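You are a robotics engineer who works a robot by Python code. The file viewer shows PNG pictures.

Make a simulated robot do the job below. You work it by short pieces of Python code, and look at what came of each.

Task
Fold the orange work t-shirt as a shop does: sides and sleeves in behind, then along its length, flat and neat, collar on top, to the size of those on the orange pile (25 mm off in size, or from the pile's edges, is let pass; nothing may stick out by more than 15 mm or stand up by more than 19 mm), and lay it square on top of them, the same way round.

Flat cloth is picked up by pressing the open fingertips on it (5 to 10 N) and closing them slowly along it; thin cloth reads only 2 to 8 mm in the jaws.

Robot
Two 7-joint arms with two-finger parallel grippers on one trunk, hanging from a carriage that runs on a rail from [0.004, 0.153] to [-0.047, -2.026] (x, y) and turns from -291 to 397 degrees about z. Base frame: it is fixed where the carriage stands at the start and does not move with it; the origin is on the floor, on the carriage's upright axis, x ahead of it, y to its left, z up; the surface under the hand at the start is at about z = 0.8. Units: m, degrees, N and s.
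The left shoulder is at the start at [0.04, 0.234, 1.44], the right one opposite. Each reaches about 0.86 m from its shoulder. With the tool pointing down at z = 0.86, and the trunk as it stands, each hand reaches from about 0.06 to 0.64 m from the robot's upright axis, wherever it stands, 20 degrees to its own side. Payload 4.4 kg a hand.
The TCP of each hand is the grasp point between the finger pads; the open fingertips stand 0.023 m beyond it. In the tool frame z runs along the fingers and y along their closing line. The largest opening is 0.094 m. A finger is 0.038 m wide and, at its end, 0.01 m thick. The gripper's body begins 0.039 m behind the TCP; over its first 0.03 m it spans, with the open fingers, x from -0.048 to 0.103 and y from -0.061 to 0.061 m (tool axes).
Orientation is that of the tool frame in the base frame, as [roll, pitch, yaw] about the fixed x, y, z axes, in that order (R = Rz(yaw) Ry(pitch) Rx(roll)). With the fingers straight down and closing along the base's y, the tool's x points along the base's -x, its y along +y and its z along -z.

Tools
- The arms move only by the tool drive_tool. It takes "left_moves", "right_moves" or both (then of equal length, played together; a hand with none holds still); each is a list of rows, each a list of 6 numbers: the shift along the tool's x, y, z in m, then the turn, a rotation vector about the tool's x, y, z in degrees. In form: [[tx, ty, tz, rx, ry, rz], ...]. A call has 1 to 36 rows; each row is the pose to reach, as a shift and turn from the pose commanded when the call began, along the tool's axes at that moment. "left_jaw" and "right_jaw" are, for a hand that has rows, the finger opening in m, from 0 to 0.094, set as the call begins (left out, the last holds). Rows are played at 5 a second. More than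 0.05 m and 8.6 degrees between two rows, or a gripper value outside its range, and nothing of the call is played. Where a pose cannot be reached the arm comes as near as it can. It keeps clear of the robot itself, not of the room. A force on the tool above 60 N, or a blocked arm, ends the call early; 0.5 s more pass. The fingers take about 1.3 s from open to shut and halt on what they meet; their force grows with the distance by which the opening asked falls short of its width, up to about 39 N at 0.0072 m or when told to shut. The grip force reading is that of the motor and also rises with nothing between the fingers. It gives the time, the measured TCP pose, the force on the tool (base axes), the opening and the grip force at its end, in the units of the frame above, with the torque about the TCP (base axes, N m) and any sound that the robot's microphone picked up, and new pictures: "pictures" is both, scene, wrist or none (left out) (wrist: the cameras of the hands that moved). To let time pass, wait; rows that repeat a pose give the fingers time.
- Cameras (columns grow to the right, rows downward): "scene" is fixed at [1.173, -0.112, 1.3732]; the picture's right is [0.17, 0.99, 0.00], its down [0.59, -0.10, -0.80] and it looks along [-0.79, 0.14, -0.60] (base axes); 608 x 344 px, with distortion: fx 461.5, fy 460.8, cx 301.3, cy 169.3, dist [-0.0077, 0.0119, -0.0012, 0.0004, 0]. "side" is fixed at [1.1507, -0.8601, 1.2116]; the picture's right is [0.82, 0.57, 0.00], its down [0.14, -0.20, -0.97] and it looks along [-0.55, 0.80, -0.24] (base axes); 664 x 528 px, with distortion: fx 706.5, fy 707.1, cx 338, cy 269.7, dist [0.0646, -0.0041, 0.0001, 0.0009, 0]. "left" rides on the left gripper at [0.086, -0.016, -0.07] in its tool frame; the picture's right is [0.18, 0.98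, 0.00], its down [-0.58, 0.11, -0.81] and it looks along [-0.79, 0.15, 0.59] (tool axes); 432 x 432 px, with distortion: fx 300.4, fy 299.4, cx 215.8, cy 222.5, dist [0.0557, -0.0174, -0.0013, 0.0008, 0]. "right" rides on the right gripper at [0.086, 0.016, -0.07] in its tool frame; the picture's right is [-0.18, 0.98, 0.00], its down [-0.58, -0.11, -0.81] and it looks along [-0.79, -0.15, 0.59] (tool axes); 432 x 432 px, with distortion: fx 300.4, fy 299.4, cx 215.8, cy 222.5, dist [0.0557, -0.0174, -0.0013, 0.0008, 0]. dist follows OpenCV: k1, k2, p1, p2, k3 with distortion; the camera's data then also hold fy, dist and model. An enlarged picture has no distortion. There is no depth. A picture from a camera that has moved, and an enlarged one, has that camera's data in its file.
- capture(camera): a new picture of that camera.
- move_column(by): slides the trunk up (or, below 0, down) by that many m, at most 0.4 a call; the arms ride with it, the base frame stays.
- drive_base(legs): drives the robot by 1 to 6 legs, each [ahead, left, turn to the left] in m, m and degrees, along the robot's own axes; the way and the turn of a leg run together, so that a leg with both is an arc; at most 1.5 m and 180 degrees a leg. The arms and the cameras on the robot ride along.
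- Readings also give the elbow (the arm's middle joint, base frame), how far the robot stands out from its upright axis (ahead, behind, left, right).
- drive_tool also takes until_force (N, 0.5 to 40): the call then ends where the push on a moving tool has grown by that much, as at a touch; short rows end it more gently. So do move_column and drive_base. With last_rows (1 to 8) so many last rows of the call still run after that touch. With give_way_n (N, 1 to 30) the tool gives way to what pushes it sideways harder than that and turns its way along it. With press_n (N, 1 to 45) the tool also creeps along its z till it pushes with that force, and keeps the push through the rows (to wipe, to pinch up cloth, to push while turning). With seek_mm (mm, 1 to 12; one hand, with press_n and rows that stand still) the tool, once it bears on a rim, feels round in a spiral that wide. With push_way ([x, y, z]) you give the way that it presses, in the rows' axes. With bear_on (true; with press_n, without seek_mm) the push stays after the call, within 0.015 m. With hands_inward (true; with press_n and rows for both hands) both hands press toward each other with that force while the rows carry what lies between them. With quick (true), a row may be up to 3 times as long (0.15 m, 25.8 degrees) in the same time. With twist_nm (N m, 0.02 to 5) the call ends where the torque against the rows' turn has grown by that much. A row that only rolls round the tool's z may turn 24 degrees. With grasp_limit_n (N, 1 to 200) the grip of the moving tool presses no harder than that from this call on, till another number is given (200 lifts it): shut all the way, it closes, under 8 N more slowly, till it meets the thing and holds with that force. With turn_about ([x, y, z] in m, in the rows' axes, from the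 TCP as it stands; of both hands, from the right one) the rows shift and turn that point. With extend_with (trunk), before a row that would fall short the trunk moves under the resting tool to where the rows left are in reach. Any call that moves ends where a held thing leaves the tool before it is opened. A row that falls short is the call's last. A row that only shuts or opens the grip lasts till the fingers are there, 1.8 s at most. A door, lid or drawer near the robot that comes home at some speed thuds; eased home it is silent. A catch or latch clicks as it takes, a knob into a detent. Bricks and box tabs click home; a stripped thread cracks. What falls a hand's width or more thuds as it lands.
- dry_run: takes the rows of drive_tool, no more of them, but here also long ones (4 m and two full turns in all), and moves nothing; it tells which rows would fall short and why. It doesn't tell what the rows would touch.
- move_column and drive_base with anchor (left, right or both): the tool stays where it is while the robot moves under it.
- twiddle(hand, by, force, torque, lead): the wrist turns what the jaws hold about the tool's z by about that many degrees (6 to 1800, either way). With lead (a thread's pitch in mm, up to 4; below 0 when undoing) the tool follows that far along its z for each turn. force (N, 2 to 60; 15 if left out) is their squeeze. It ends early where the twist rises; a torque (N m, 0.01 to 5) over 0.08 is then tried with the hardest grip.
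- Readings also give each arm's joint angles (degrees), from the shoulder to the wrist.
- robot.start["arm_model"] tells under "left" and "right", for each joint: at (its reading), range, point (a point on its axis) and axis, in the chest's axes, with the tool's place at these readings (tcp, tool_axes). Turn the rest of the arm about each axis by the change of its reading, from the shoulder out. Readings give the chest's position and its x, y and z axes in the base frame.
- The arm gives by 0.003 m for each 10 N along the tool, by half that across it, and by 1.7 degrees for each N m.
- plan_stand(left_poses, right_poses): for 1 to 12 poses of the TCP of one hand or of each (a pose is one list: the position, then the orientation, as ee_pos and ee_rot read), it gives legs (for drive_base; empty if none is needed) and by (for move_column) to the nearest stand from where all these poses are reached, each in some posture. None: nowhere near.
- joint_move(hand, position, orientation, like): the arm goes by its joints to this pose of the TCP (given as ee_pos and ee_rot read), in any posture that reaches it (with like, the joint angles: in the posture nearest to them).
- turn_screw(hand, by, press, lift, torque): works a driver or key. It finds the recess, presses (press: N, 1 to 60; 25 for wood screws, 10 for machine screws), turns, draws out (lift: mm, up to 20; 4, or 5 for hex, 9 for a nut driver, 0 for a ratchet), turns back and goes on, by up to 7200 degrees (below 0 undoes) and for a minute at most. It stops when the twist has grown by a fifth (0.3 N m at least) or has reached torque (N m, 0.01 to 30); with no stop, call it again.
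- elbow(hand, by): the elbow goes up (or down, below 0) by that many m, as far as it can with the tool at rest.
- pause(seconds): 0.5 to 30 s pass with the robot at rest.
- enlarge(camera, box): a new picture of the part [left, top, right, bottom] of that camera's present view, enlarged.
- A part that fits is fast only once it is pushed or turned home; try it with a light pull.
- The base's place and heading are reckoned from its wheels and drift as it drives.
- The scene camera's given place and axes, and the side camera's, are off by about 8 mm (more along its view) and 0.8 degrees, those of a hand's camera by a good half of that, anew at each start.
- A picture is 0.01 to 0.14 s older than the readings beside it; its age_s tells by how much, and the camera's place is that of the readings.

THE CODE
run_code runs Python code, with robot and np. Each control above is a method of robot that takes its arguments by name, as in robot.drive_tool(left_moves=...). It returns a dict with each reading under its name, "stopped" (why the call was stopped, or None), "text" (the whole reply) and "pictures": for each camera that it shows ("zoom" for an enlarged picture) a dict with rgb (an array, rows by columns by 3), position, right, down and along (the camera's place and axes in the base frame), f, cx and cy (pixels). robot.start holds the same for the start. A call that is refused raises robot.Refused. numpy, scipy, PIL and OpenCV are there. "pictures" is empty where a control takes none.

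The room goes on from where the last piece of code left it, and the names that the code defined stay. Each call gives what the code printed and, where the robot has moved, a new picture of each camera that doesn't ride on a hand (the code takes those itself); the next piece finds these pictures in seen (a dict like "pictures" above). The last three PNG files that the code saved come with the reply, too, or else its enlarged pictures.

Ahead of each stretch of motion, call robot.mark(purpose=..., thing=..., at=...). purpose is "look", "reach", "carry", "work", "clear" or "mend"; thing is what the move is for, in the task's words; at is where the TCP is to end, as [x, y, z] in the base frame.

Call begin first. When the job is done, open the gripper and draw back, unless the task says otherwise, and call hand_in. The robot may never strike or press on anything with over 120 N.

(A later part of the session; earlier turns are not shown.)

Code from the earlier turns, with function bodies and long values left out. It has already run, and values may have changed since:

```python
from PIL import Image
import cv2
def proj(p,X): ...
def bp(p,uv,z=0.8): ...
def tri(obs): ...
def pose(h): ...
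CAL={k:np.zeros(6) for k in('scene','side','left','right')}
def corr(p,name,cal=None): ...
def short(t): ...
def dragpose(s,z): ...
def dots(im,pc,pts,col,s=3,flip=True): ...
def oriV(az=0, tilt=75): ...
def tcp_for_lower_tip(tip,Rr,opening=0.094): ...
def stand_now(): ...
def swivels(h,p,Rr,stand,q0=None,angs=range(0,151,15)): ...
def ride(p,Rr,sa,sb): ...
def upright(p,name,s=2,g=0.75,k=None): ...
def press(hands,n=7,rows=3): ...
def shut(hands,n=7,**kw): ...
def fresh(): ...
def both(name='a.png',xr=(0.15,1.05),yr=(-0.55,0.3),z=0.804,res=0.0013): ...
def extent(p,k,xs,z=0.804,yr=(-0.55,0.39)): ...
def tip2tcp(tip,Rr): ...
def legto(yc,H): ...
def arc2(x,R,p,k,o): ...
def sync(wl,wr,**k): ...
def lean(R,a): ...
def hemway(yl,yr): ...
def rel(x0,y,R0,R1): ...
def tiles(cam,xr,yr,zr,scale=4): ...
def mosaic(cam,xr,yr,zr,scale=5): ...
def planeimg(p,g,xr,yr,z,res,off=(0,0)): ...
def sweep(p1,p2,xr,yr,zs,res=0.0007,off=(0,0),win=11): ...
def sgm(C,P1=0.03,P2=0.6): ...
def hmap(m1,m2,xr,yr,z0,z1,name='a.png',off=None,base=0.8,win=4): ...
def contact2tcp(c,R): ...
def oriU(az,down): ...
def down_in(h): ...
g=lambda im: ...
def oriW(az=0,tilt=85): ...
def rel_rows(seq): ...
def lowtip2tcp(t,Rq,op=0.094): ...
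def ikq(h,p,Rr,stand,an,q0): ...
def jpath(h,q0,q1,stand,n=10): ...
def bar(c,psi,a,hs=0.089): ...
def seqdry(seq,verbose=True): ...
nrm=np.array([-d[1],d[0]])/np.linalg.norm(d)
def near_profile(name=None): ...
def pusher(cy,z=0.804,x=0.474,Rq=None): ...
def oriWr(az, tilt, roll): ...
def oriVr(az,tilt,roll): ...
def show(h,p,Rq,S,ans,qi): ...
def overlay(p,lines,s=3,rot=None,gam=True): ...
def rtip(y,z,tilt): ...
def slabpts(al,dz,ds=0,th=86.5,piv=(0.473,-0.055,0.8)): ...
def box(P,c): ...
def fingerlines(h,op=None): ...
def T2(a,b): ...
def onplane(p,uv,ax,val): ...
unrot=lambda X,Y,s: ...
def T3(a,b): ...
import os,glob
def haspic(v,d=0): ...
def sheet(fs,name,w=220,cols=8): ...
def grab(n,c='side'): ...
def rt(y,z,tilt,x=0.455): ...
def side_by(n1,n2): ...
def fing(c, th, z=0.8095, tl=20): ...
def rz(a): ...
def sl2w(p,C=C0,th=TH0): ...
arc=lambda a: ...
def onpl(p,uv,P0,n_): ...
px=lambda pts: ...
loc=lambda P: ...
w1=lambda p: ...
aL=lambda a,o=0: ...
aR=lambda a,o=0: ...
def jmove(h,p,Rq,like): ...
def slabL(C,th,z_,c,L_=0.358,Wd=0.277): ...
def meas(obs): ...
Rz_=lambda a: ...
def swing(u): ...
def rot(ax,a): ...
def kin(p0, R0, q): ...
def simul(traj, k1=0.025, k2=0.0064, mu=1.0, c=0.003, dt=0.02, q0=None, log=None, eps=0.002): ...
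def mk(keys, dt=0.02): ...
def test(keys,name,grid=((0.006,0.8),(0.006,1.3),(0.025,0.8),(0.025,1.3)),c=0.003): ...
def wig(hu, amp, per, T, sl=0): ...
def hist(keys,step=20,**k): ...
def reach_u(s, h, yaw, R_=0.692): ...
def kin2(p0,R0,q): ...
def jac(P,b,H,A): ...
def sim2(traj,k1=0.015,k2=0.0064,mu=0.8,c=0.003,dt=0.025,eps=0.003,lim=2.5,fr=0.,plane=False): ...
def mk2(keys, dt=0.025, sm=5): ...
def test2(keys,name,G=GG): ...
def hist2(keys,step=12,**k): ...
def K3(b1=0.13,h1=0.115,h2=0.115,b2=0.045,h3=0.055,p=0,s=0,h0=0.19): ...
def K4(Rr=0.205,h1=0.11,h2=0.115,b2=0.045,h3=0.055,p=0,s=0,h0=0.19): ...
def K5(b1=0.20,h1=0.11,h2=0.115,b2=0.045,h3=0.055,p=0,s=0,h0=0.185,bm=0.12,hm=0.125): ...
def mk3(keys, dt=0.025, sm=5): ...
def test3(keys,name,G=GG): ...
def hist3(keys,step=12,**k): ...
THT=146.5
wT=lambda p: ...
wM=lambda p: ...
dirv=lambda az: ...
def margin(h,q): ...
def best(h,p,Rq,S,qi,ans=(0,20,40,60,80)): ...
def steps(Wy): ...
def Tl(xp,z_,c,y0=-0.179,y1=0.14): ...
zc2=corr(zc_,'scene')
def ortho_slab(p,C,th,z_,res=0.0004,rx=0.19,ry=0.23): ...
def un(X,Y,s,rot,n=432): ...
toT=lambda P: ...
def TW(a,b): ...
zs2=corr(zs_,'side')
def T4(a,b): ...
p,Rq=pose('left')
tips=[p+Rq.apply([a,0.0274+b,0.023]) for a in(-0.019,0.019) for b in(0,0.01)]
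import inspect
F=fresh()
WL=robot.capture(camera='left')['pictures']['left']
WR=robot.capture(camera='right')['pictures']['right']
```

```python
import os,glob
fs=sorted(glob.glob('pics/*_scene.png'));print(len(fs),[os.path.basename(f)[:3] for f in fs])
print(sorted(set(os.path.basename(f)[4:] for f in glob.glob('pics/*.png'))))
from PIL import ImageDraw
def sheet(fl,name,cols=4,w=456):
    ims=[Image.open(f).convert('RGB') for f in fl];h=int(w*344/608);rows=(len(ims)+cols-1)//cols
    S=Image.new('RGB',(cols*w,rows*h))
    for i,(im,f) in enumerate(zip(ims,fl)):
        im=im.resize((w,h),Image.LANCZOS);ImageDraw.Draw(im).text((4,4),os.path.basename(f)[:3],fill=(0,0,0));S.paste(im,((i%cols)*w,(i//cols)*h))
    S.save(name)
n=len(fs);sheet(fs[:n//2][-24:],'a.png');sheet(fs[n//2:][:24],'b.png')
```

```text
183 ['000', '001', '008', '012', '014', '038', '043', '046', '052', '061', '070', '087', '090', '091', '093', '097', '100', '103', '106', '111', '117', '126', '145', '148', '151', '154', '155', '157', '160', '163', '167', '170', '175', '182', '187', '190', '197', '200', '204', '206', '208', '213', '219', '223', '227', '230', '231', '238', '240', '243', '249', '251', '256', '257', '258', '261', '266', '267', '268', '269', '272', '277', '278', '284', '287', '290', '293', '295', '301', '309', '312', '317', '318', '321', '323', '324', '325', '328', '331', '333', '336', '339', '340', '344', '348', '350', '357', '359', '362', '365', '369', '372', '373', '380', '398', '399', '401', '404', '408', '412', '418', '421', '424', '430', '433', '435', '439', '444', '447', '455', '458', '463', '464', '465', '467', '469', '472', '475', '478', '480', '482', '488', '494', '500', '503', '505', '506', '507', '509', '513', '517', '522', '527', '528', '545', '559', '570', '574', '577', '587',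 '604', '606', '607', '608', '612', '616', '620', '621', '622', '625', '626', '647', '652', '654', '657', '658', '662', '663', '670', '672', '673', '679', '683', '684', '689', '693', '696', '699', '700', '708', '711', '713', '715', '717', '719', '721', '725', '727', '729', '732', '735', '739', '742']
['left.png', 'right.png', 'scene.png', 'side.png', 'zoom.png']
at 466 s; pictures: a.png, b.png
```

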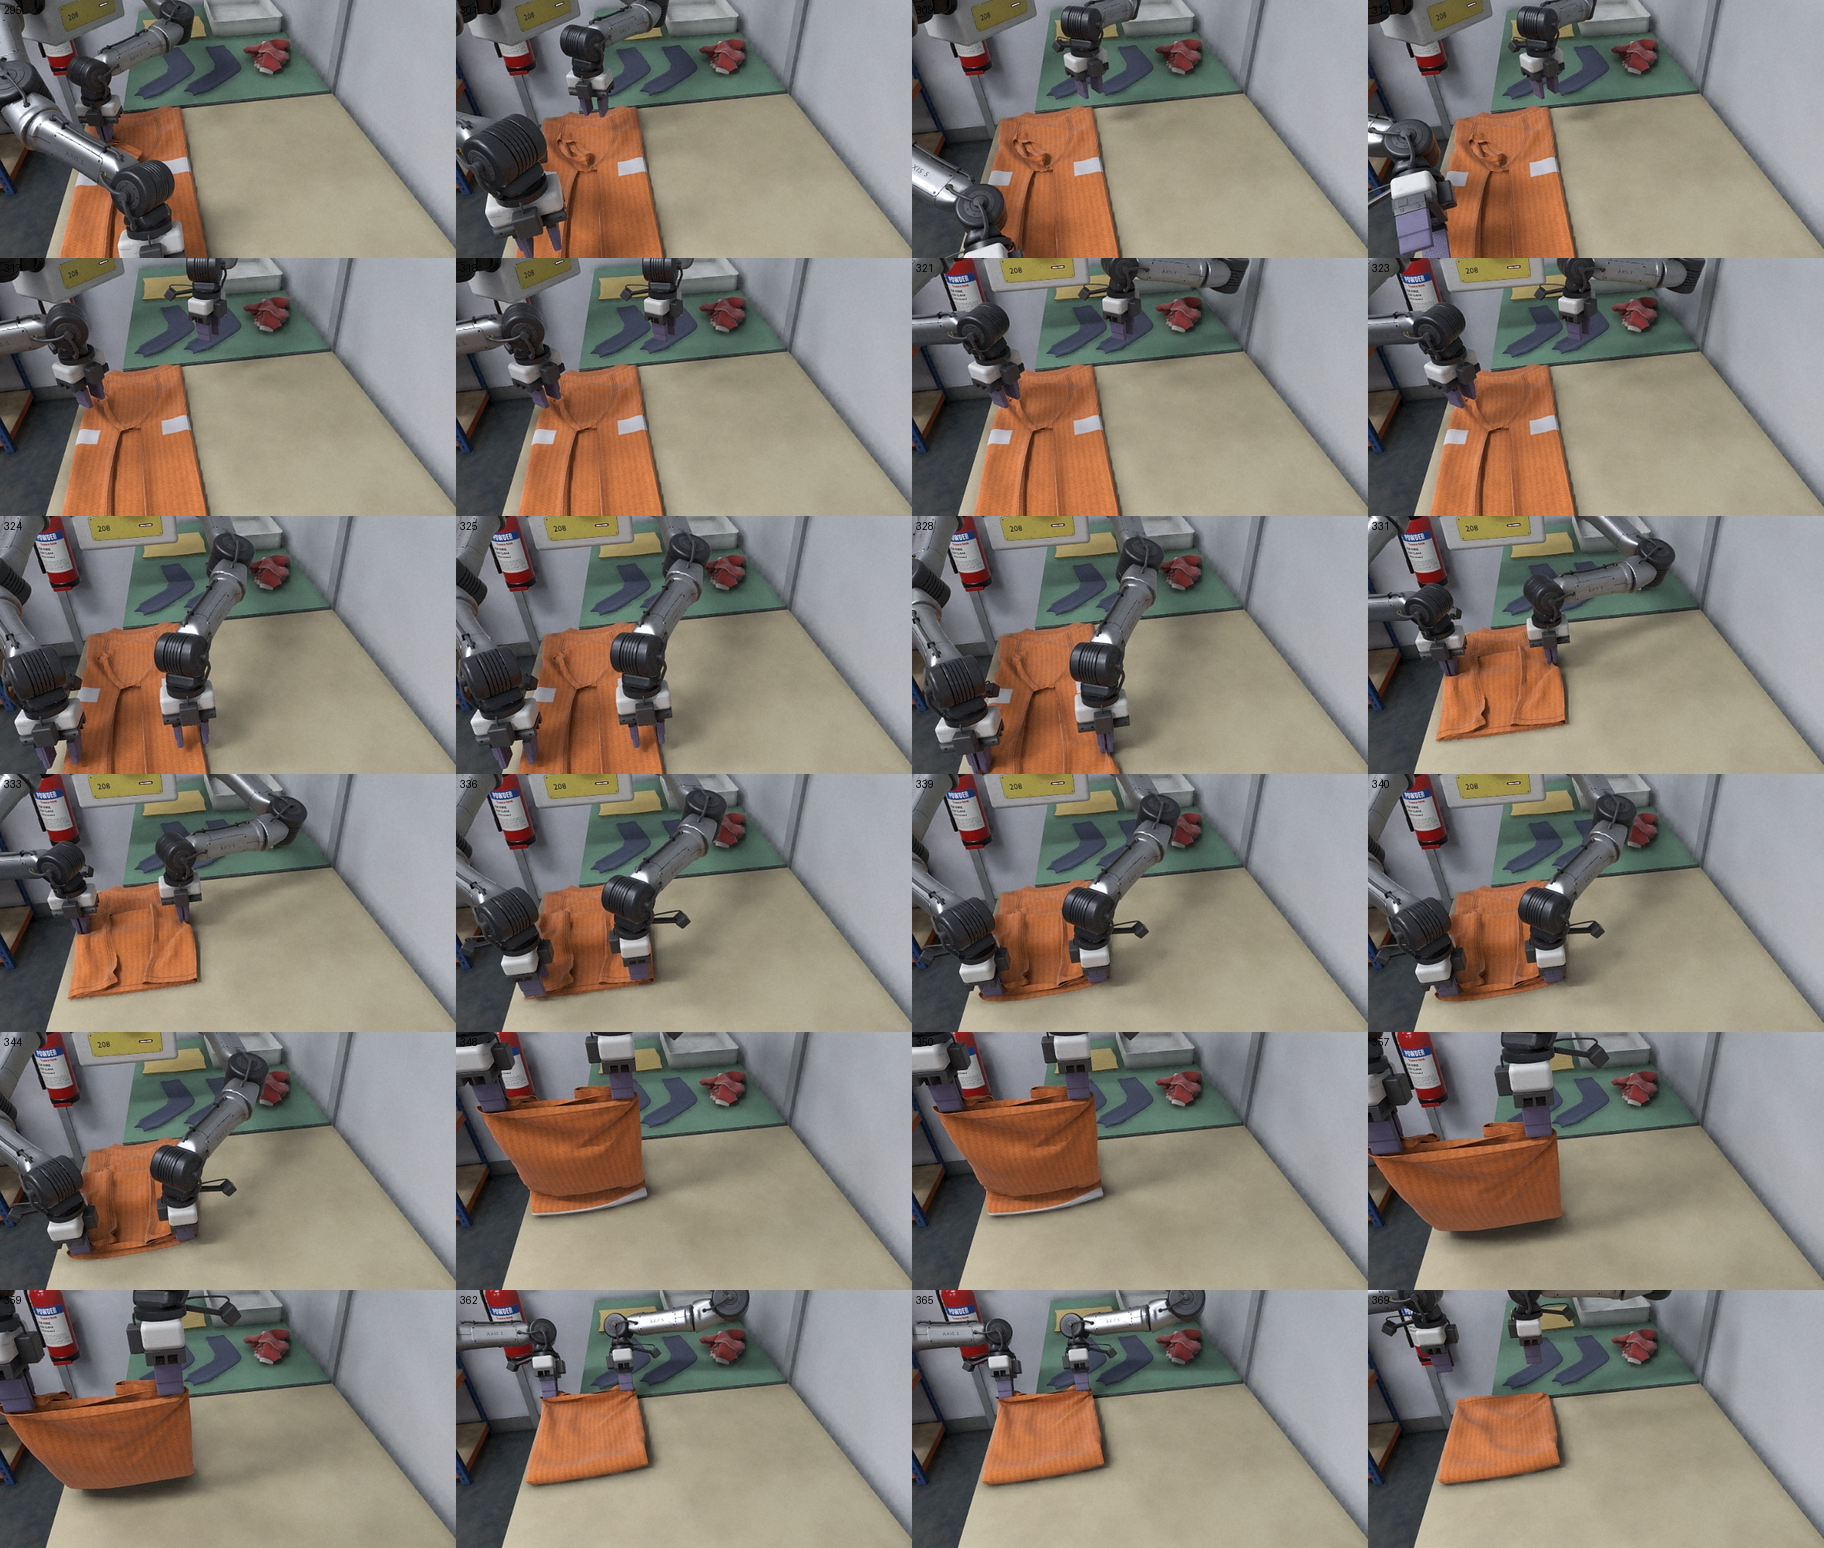

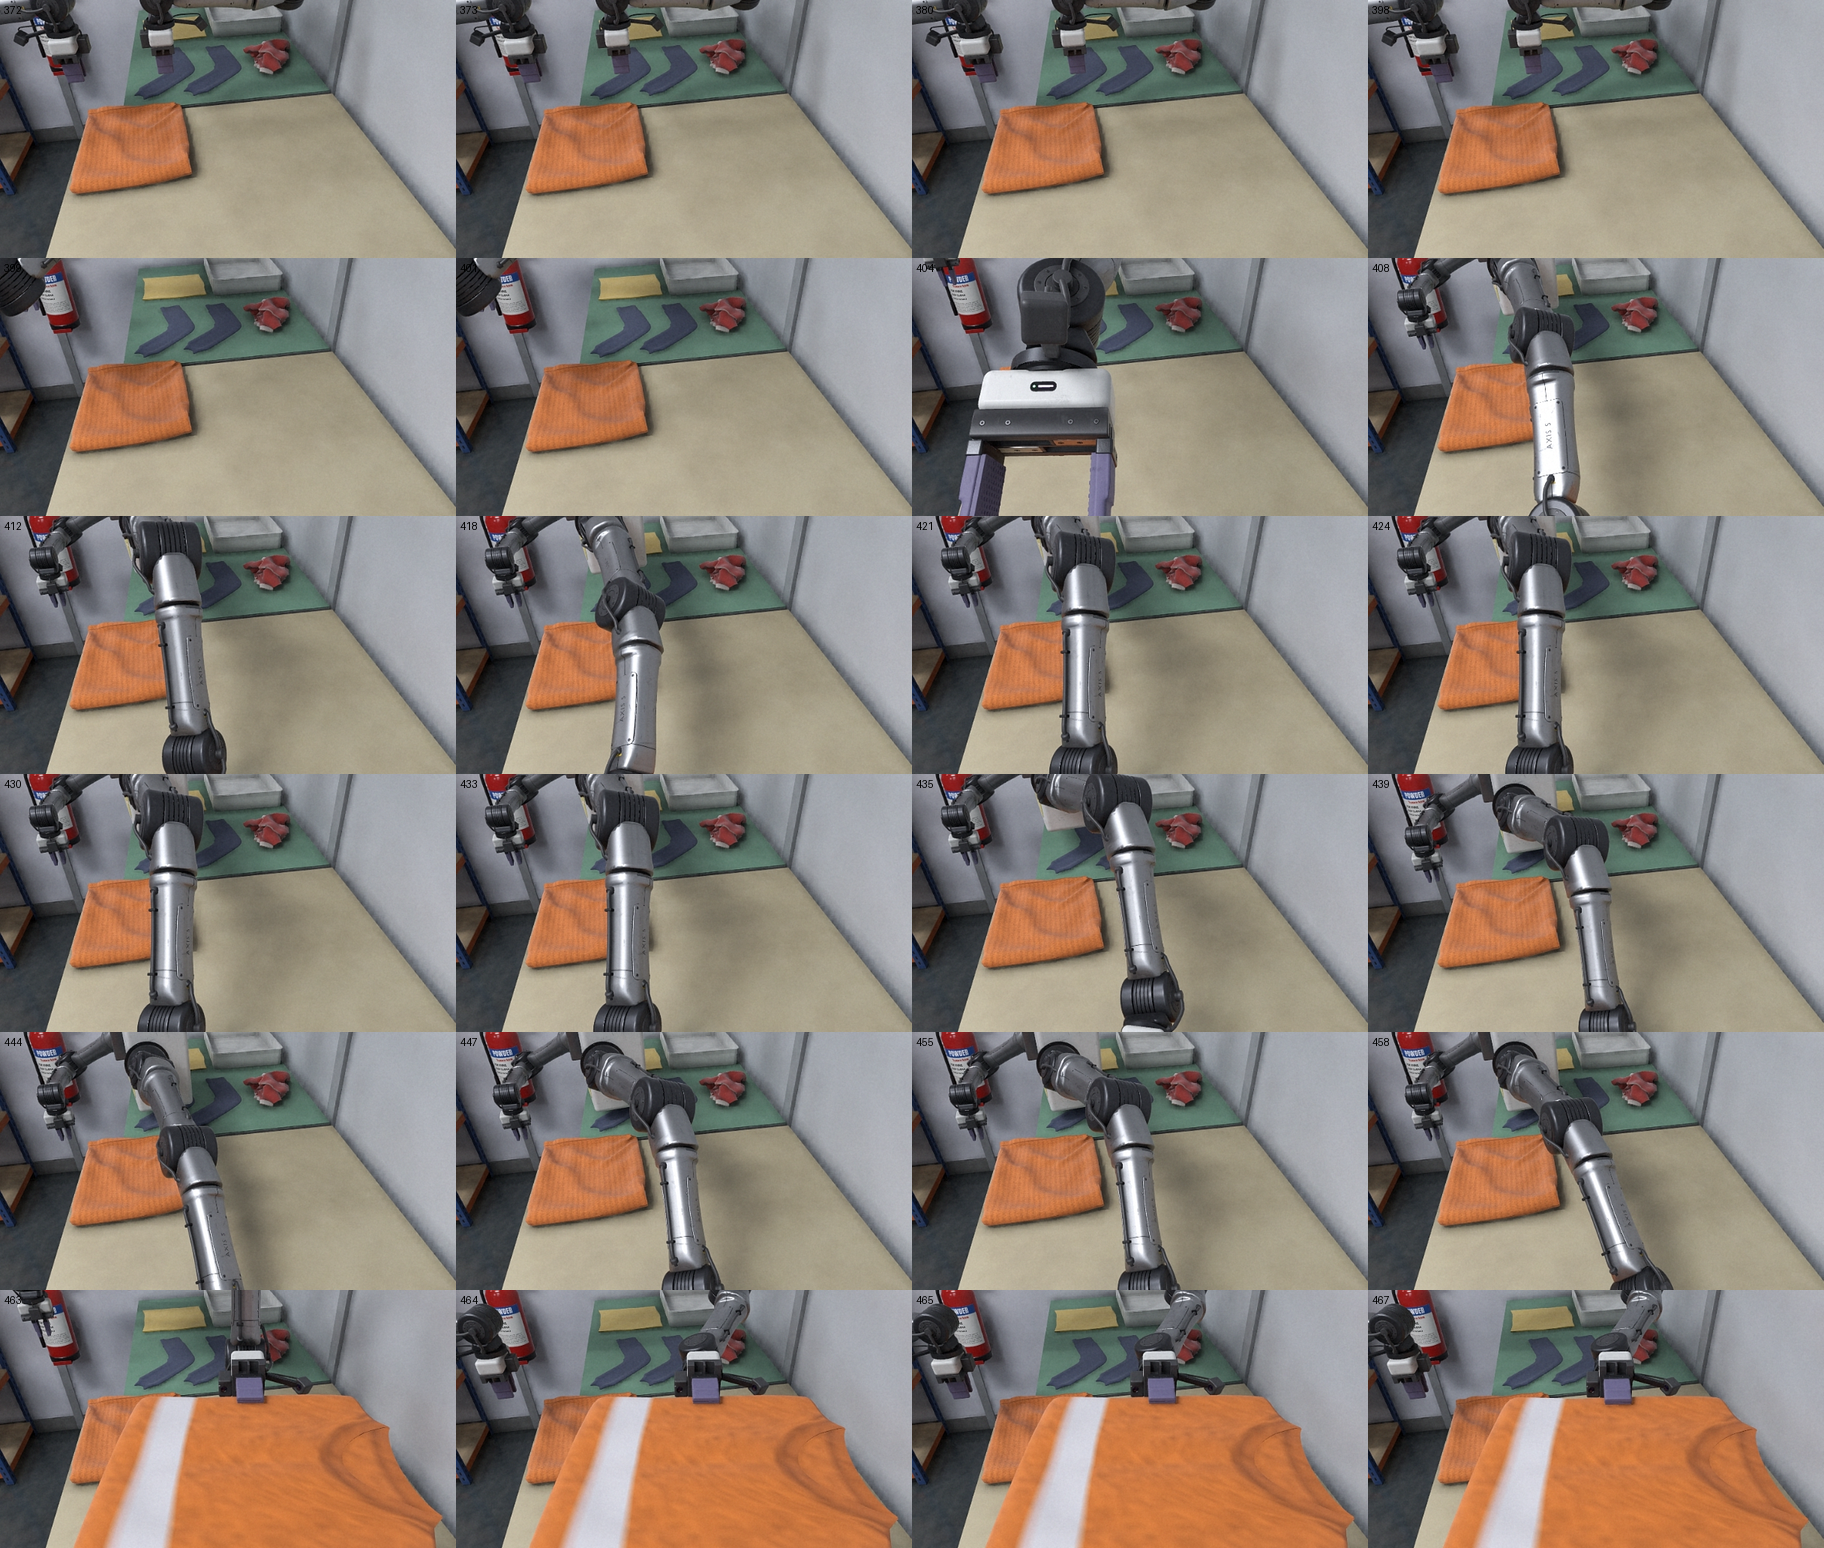

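```python
rest=fs[n//2:][24:]
sheet(rest[:24],'a.png');sheet(rest[24:48],'b.png');sheet(rest[48:],'c.png')
```

```text
at 466 s; pictures: a.png, b.png, c.png
```

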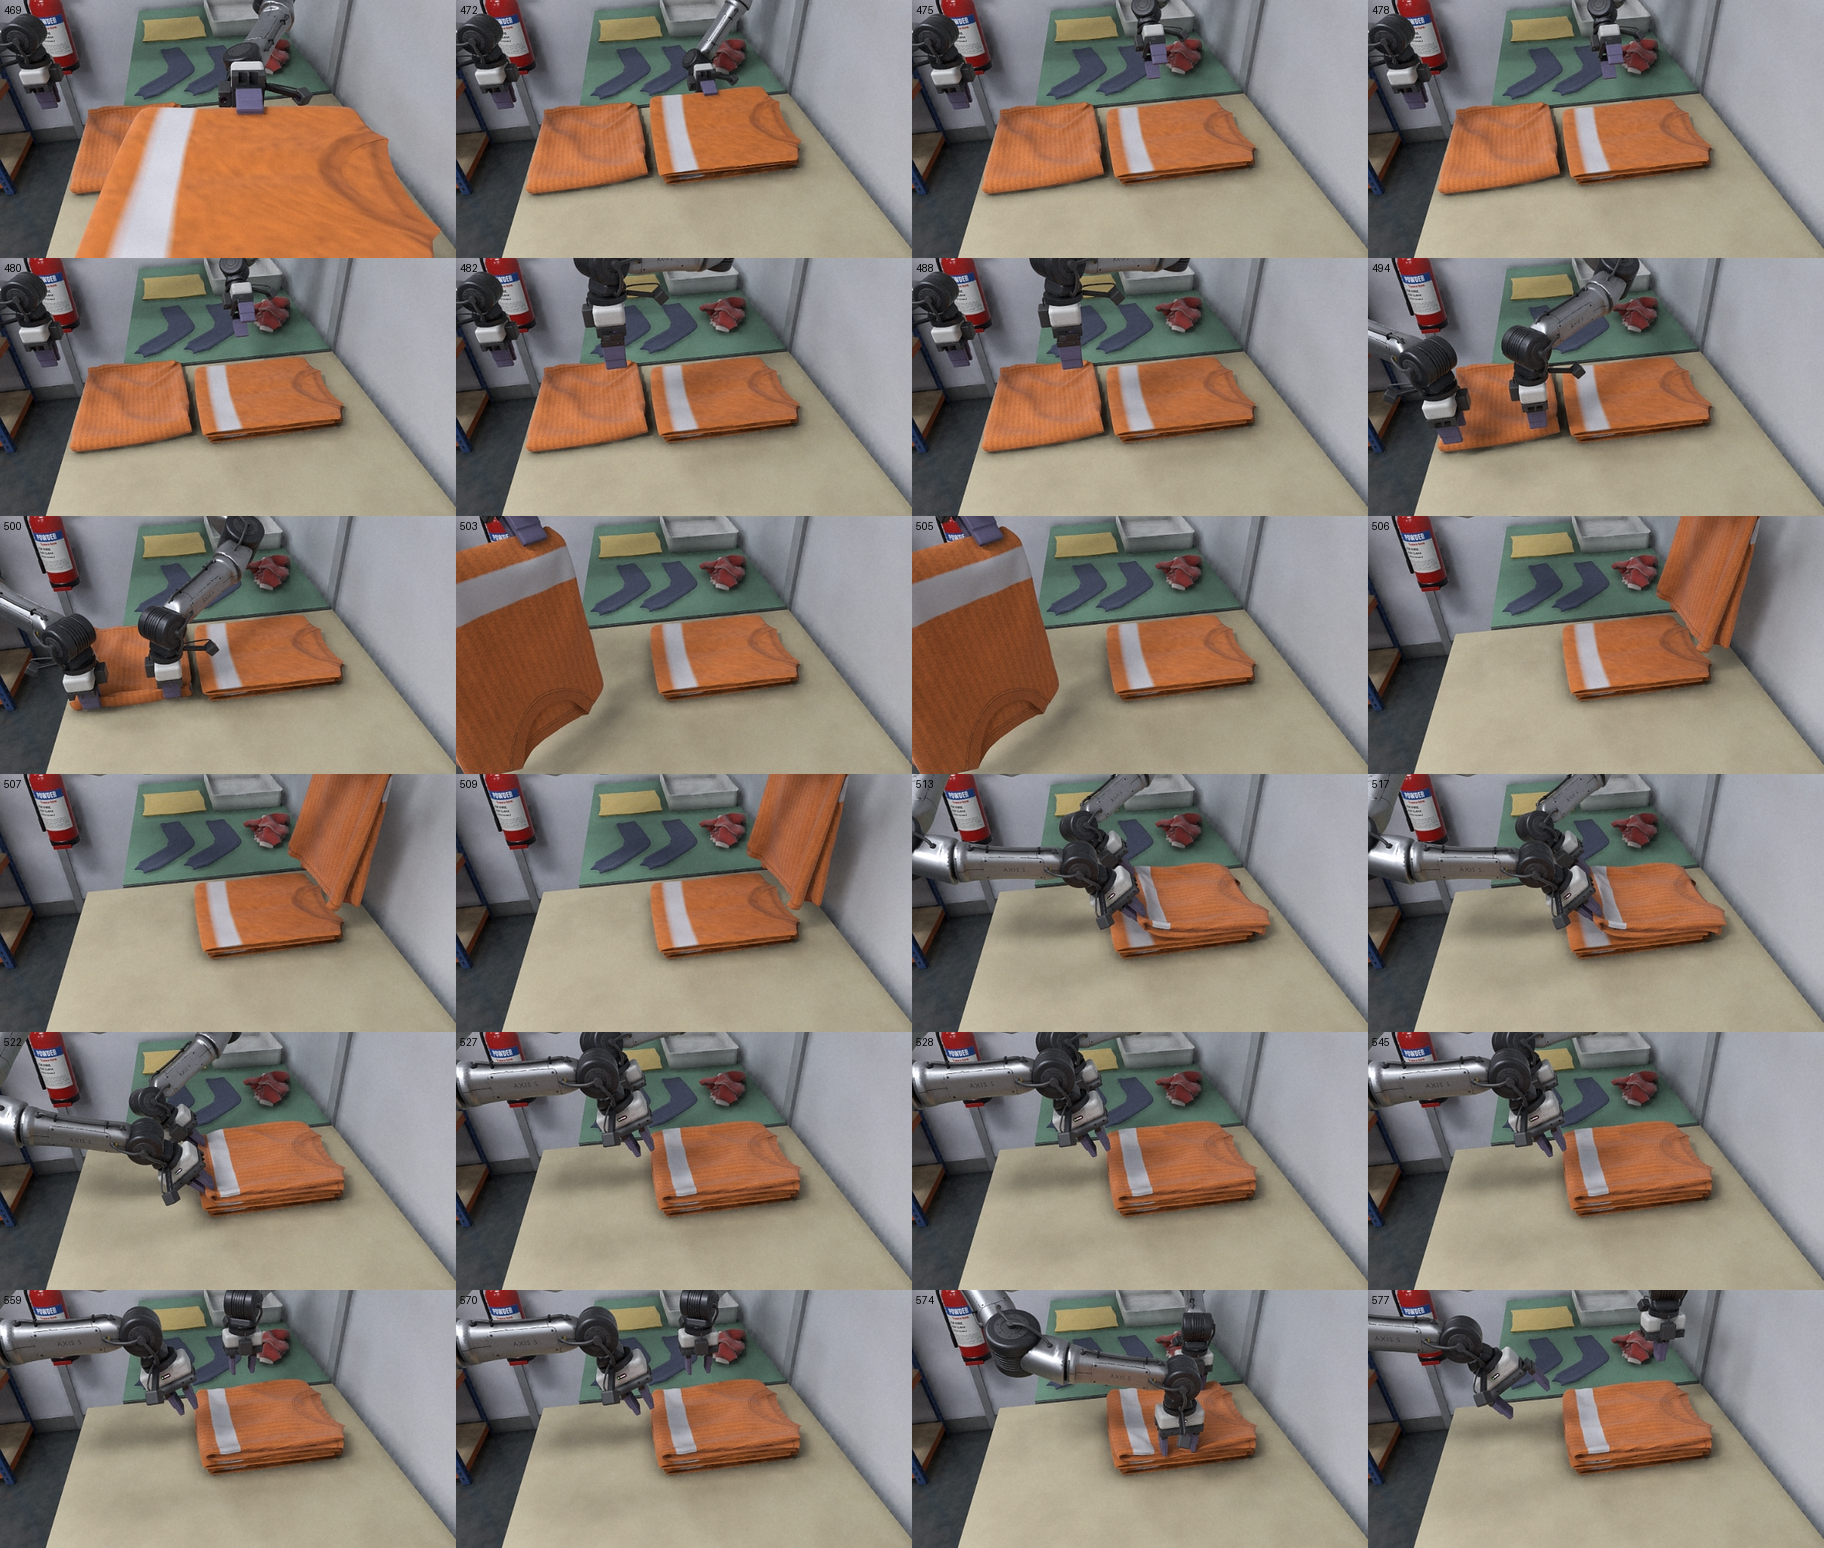

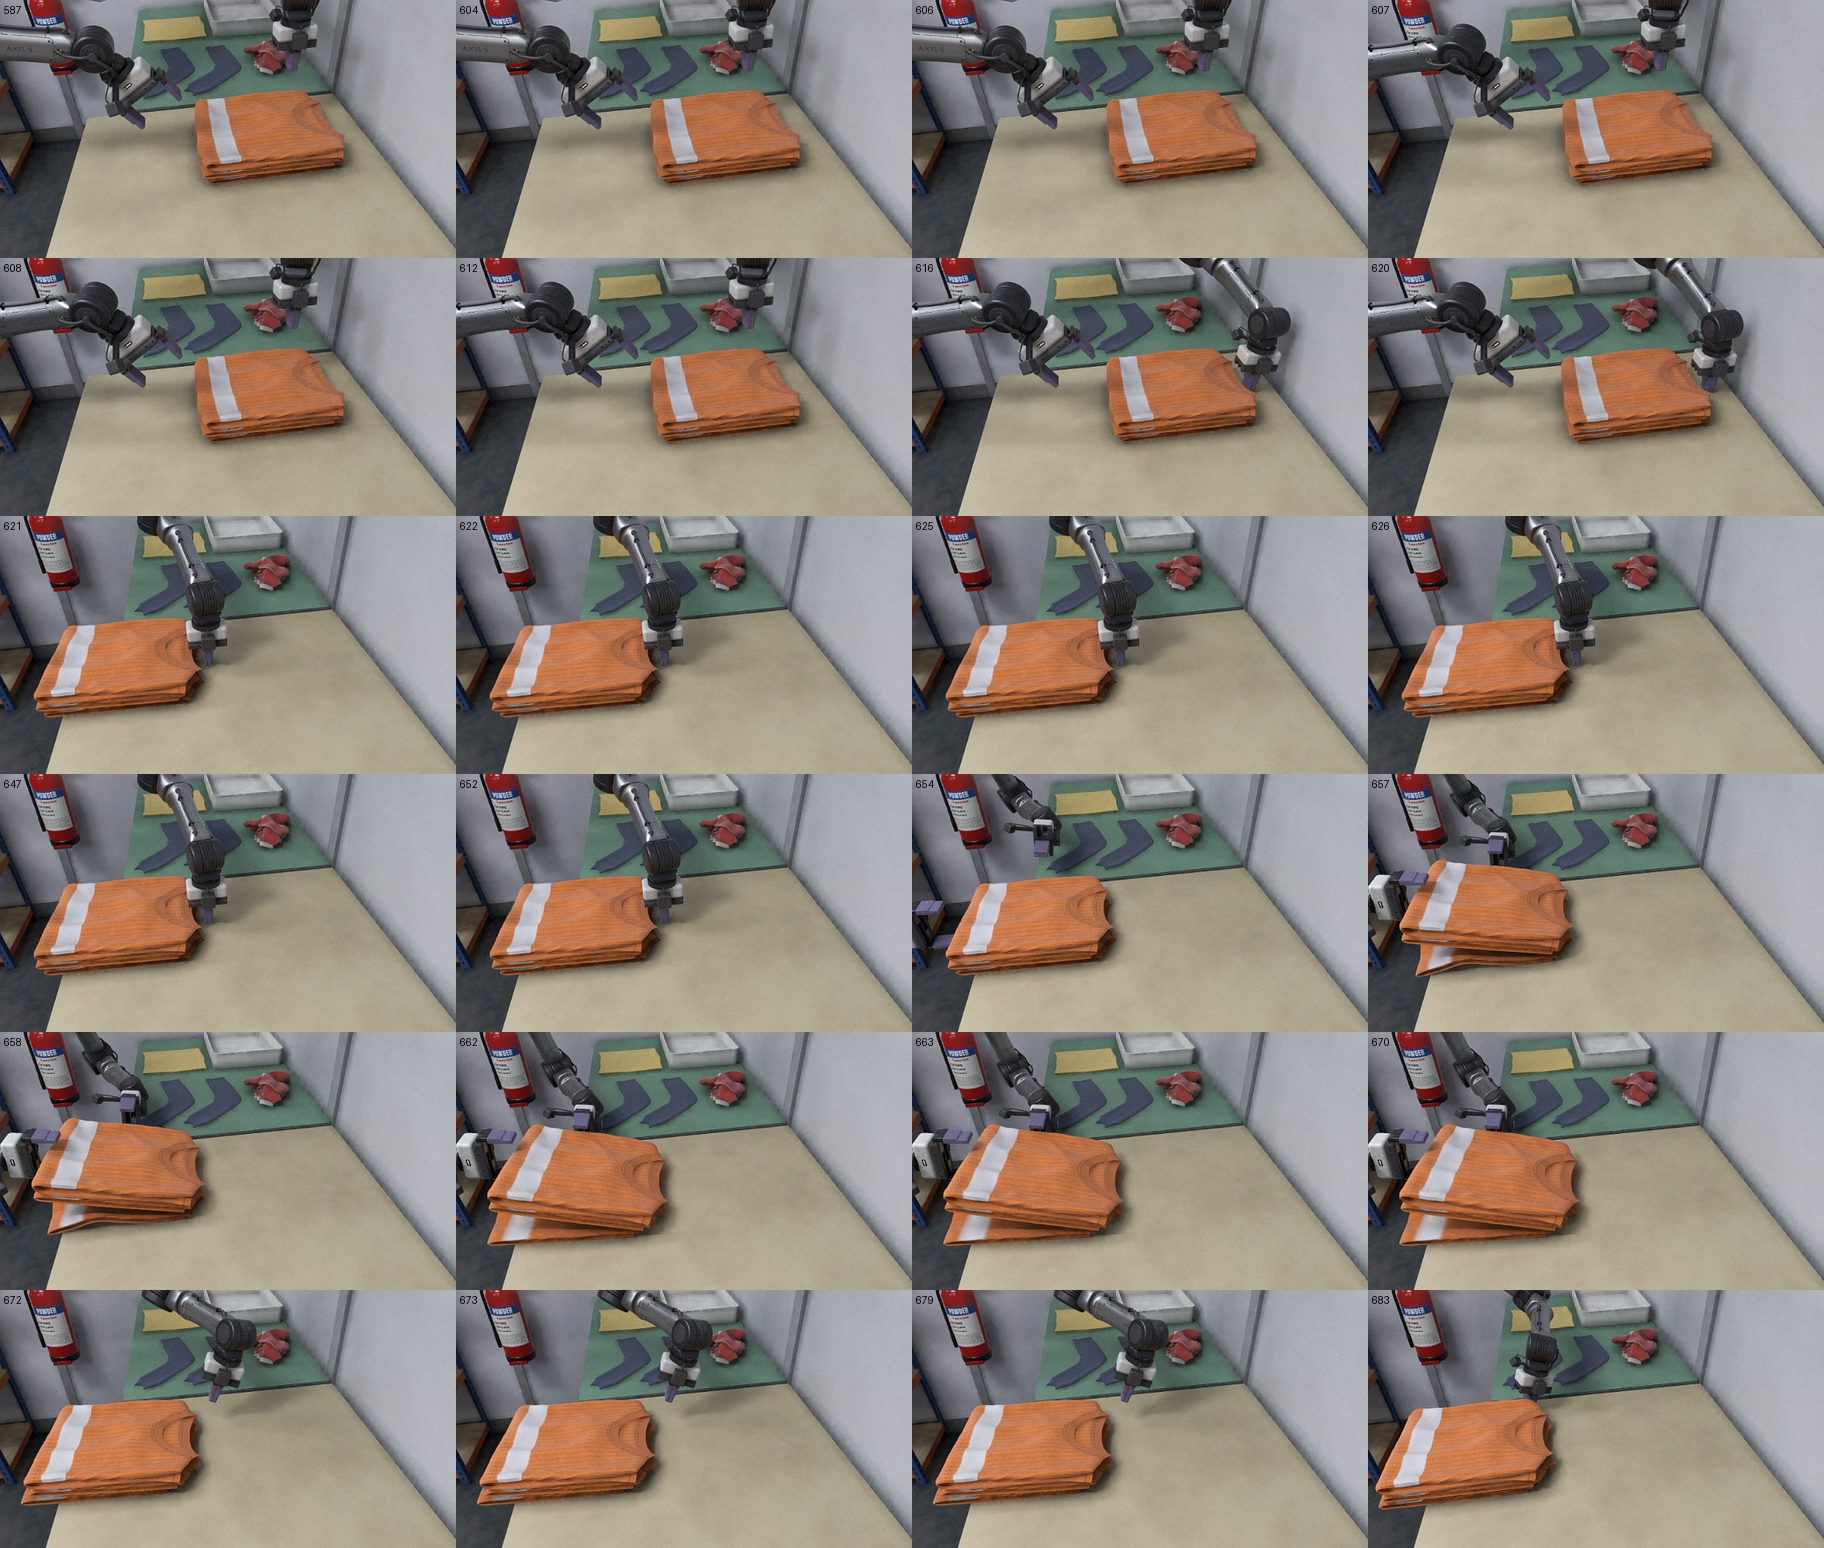

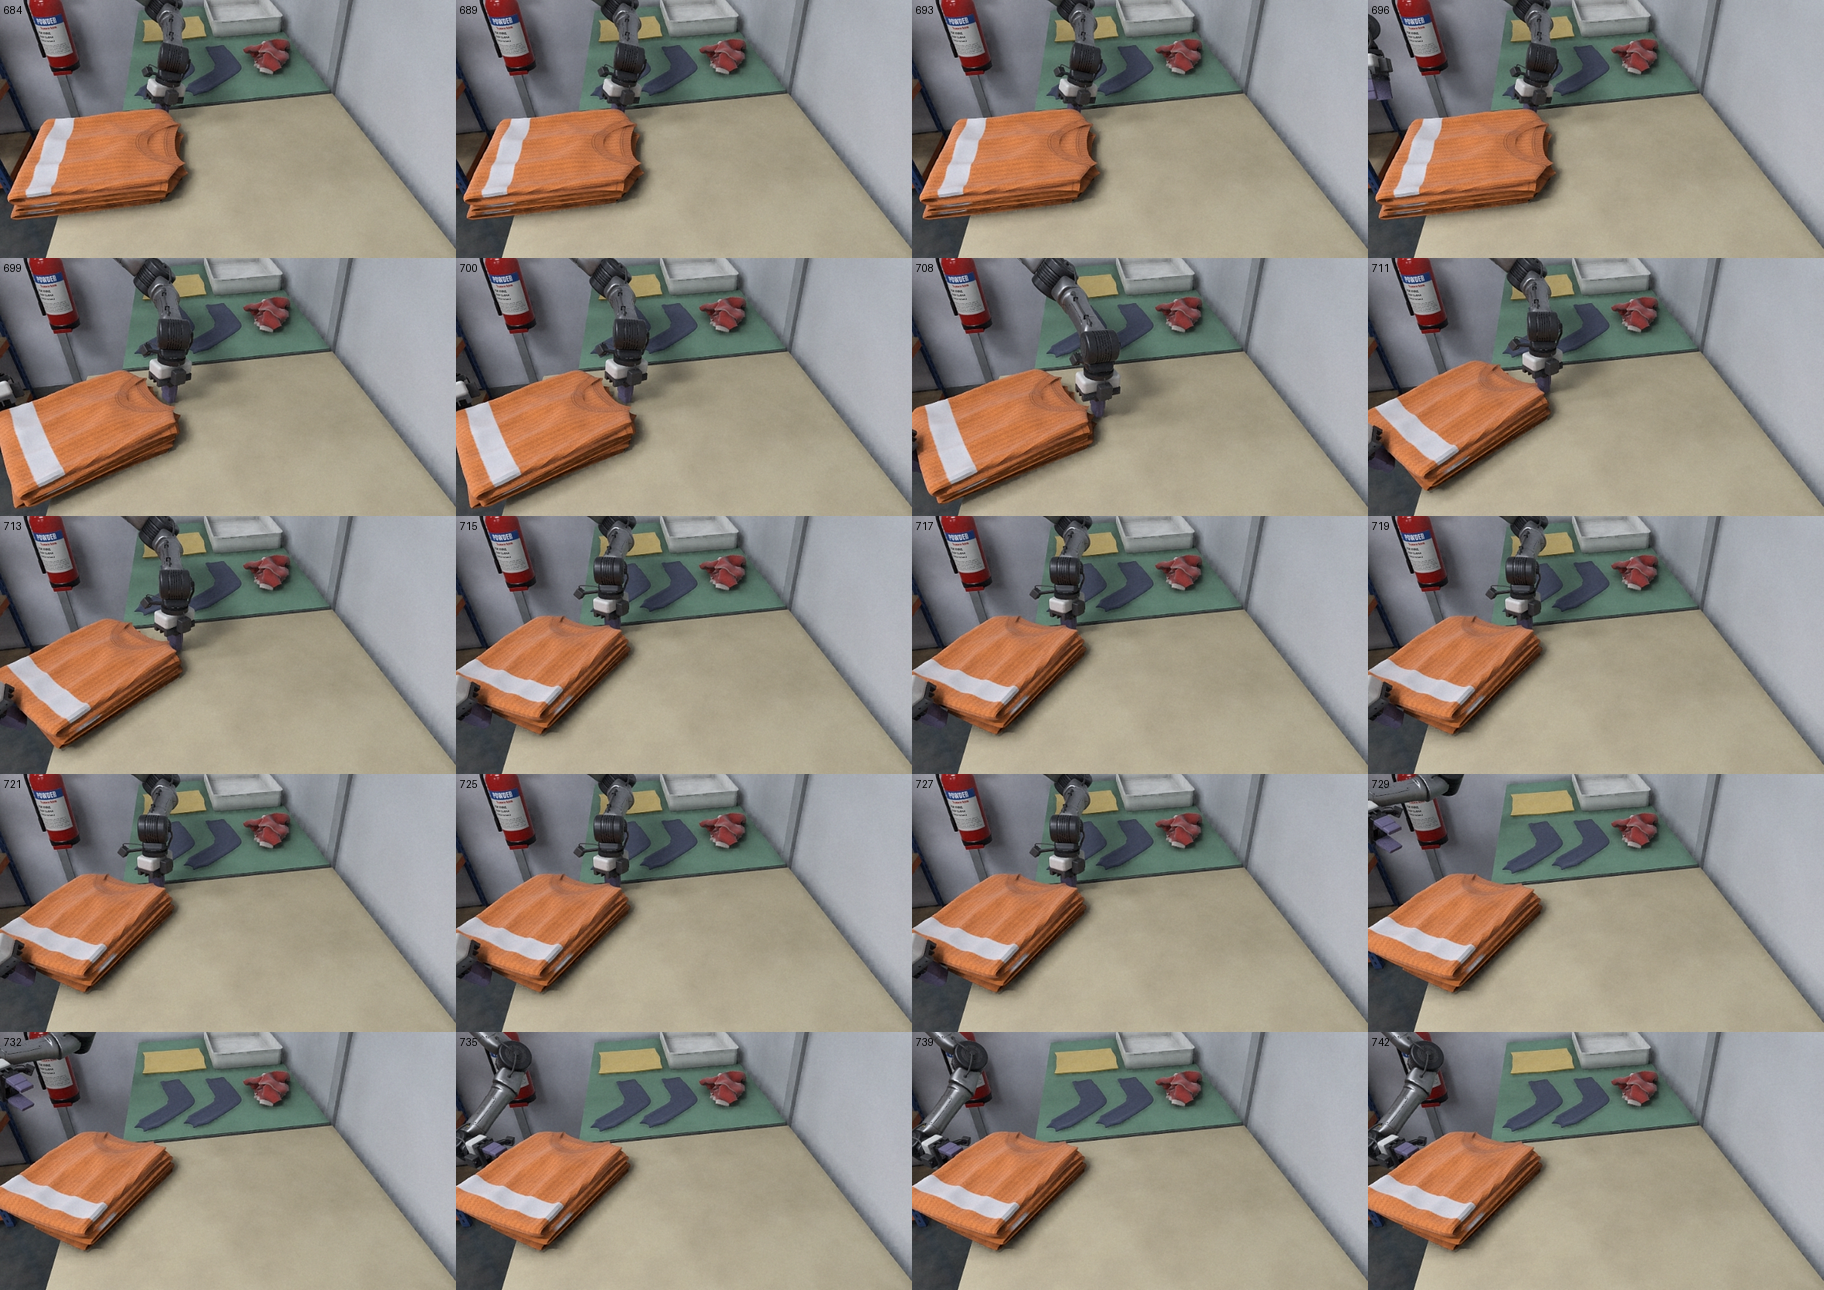

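```python
z1=robot.enlarge(camera='scene',box=[0,120,240,300])['pictures']['zoom']
z2=robot.enlarge(camera='right',box=[150,0,310,160])['pictures']['zoom']
z3=robot.enlarge(camera='left',box=[150,0,400,280])['pictures']['zoom']
print(z1['rgb'].shape,z2['rgb'].shape,z3['rgb'].shape)
Image.fromarray(cv2.resize(g(z1['rgb']),None,fx=2.5,fy=2.5,interpolation=cv2.INTER_CUBIC)).save('a.png')
Image.fromarray(overlay(z2,[],2,-1)).save('b.png');Image.fromarray(overlay(z3,[],2,1)).save('c.png')
```

```text
(346, 608, 3) (432, 432, 3) (432, 432, 3)
at 466 s; pictures: a.png, b.png, c.png
```

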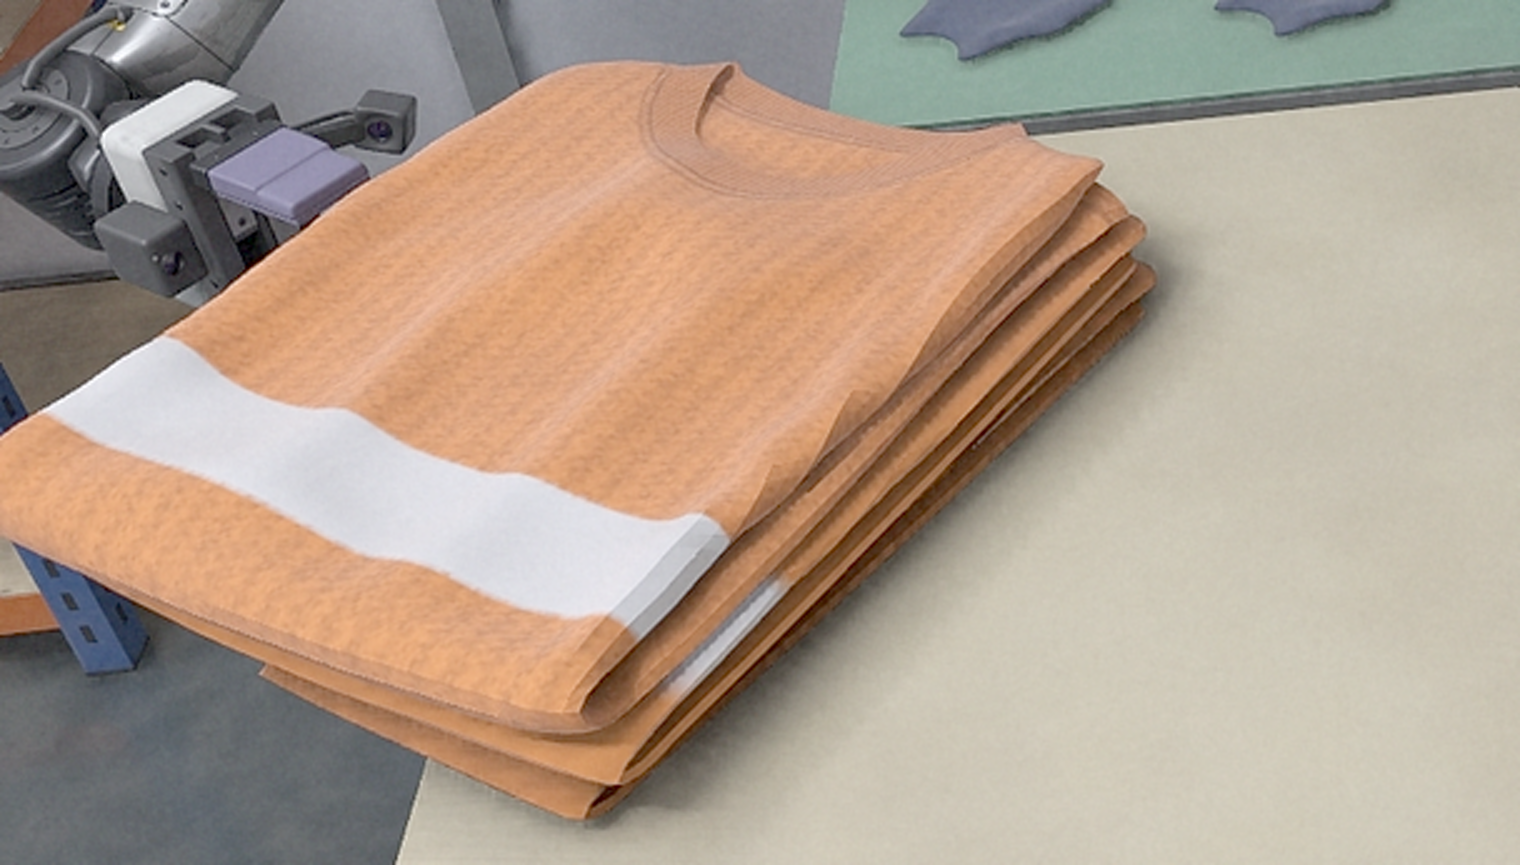

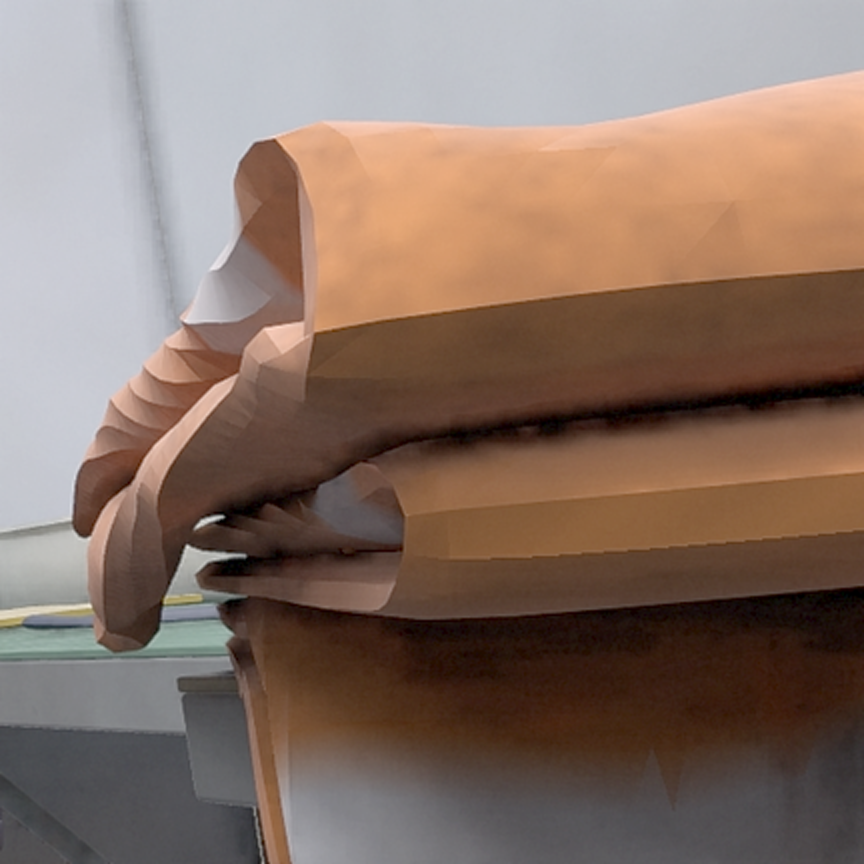

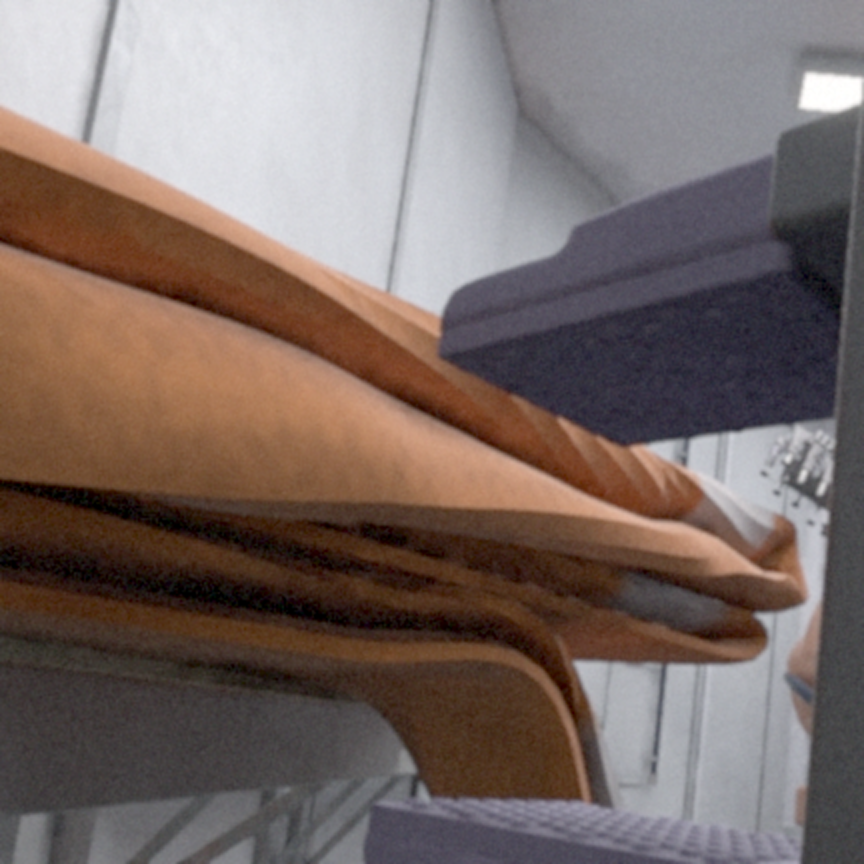

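```python
cR=corr(WR,'right');cL=corr(WL,'left');print(toT(np.array(cR['position'])),toT(np.array(cL['position'])))
def top_sil(p,rot):
    im=p['rgb'].astype(float);m=(im[...,0]-im[...,2]>25)&(im[...,0]>im[...,1]*1.12);return m
m=top_sil(WR,-1)
ey=np.r_[dirv(THT)[:2],0]
# rotated image: columns = 431-row ; rows = col
for row in range(115,-1,-8):
    cols=np.where(m[row,120:260])[0]
    if len(cols):
        uv=[120+cols[0]-0.5,row]
        print(row,uv,[toT(onpl(cR,uv,np.r_[wT((0,yy)),0],ey)[0]) for yy in(-0.165,-0.14)])
```

```text
[-0.162  -0.3328  0.8327] [-0.2709  0.1148  0.794 ]
115 [np.float64(176.5), 115] [array([-0.1398, -0.165 ,  0.8721]), array([-0.1365, -0.14  ,  0.8779])]
107 [np.float64(172.5), 107] [array([-0.1356, -0.165 ,  0.8735]), array([-0.1316, -0.14  ,  0.8796])]
99 [np.float64(171.5), 99] [array([-0.1316, -0.165 ,  0.8733]), array([-0.1271, -0.14  ,  0.8794])]
91 [np.float64(171.5), 91] [array([-0.1278, -0.165 ,  0.8726]), array([-0.1227, -0.14  ,  0.8786])]
83 [np.float64(171.5), 83] [array([-0.124 , -0.165 ,  0.8719]), array([-0.1184, -0.14  ,  0.8778])]
75 [np.float64(172.5), 75] [array([-0.1204, -0.165 ,  0.8707]), array([-0.1142, -0.14  ,  0.8764])]
67 [np.float64(172.5), 67] [array([-0.1168, -0.165 ,  0.87  ]), array([-0.11  , -0.14  ,  0.8756])]
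59 [np.float64(172.5), 59] [array([-0.1132, -0.165 ,  0.8694]), array([-0.1059, -0.14  ,  0.8748])]
51 [np.float64(171.5), 51] [array([-0.1096, -0.165 ,  0.8692]), array([-0.1018, -0.14  ,  0.8747])]
43 [np.float64(170.5), 43] [array([-0.106 , -0.165 ,  0.8691]), array([-0.0977, -0.14  ,  0.8745])]
35 [np.float64(168.5), 35] [array([-0.1024, -0.165 ,  0.8694]), array([-0.0935, -0.14  ,  0.8749])]
27 [np.float64(166.5), 27] [array([-0.0988, -0.165 ,  0.8698]), array([-0.0894, -0.14  ,  0.8753])]
19 [np.float64(165.5), 19] [array([-0.0954, -0.165 ,  0.8697]), array([-0.0855, -0.14  ,  0.8752])]
11 [np.float64(163.5), 11] [array([-0.0919, -0.165 ,  0.87  ]), array([-0.0815, -0.14  ,  0.8756])]
3 [np.float64(161.5), 3] [array([-0.0885, -0.165 ,  0.8704]), array([-0.0775, -0.14  ,  0.876 ])]
at 466 s; pictures: none, as the robot has not moved
```

```python
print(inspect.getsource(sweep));print(nrm)
zs_=robot.enlarge(camera='side',box=[0,300,290,528])['pictures']['zoom']
print(CAL)
import inspect;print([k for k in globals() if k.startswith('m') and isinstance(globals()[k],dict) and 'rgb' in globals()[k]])
```

```text
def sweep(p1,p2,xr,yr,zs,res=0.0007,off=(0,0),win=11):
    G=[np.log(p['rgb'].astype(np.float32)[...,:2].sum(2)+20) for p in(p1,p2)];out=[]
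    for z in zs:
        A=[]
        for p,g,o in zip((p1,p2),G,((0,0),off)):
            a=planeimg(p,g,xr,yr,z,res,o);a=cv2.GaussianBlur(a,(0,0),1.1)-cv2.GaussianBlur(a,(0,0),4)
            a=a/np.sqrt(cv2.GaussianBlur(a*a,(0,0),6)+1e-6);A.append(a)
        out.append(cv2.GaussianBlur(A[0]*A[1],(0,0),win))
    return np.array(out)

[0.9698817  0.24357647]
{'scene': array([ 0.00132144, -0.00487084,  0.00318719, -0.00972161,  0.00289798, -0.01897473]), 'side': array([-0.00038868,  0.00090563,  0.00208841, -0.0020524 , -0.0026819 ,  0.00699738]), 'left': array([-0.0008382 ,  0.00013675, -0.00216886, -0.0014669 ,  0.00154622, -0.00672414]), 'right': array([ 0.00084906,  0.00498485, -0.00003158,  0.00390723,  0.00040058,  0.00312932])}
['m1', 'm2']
at 466 s; pictures: 749_zoom.png
```

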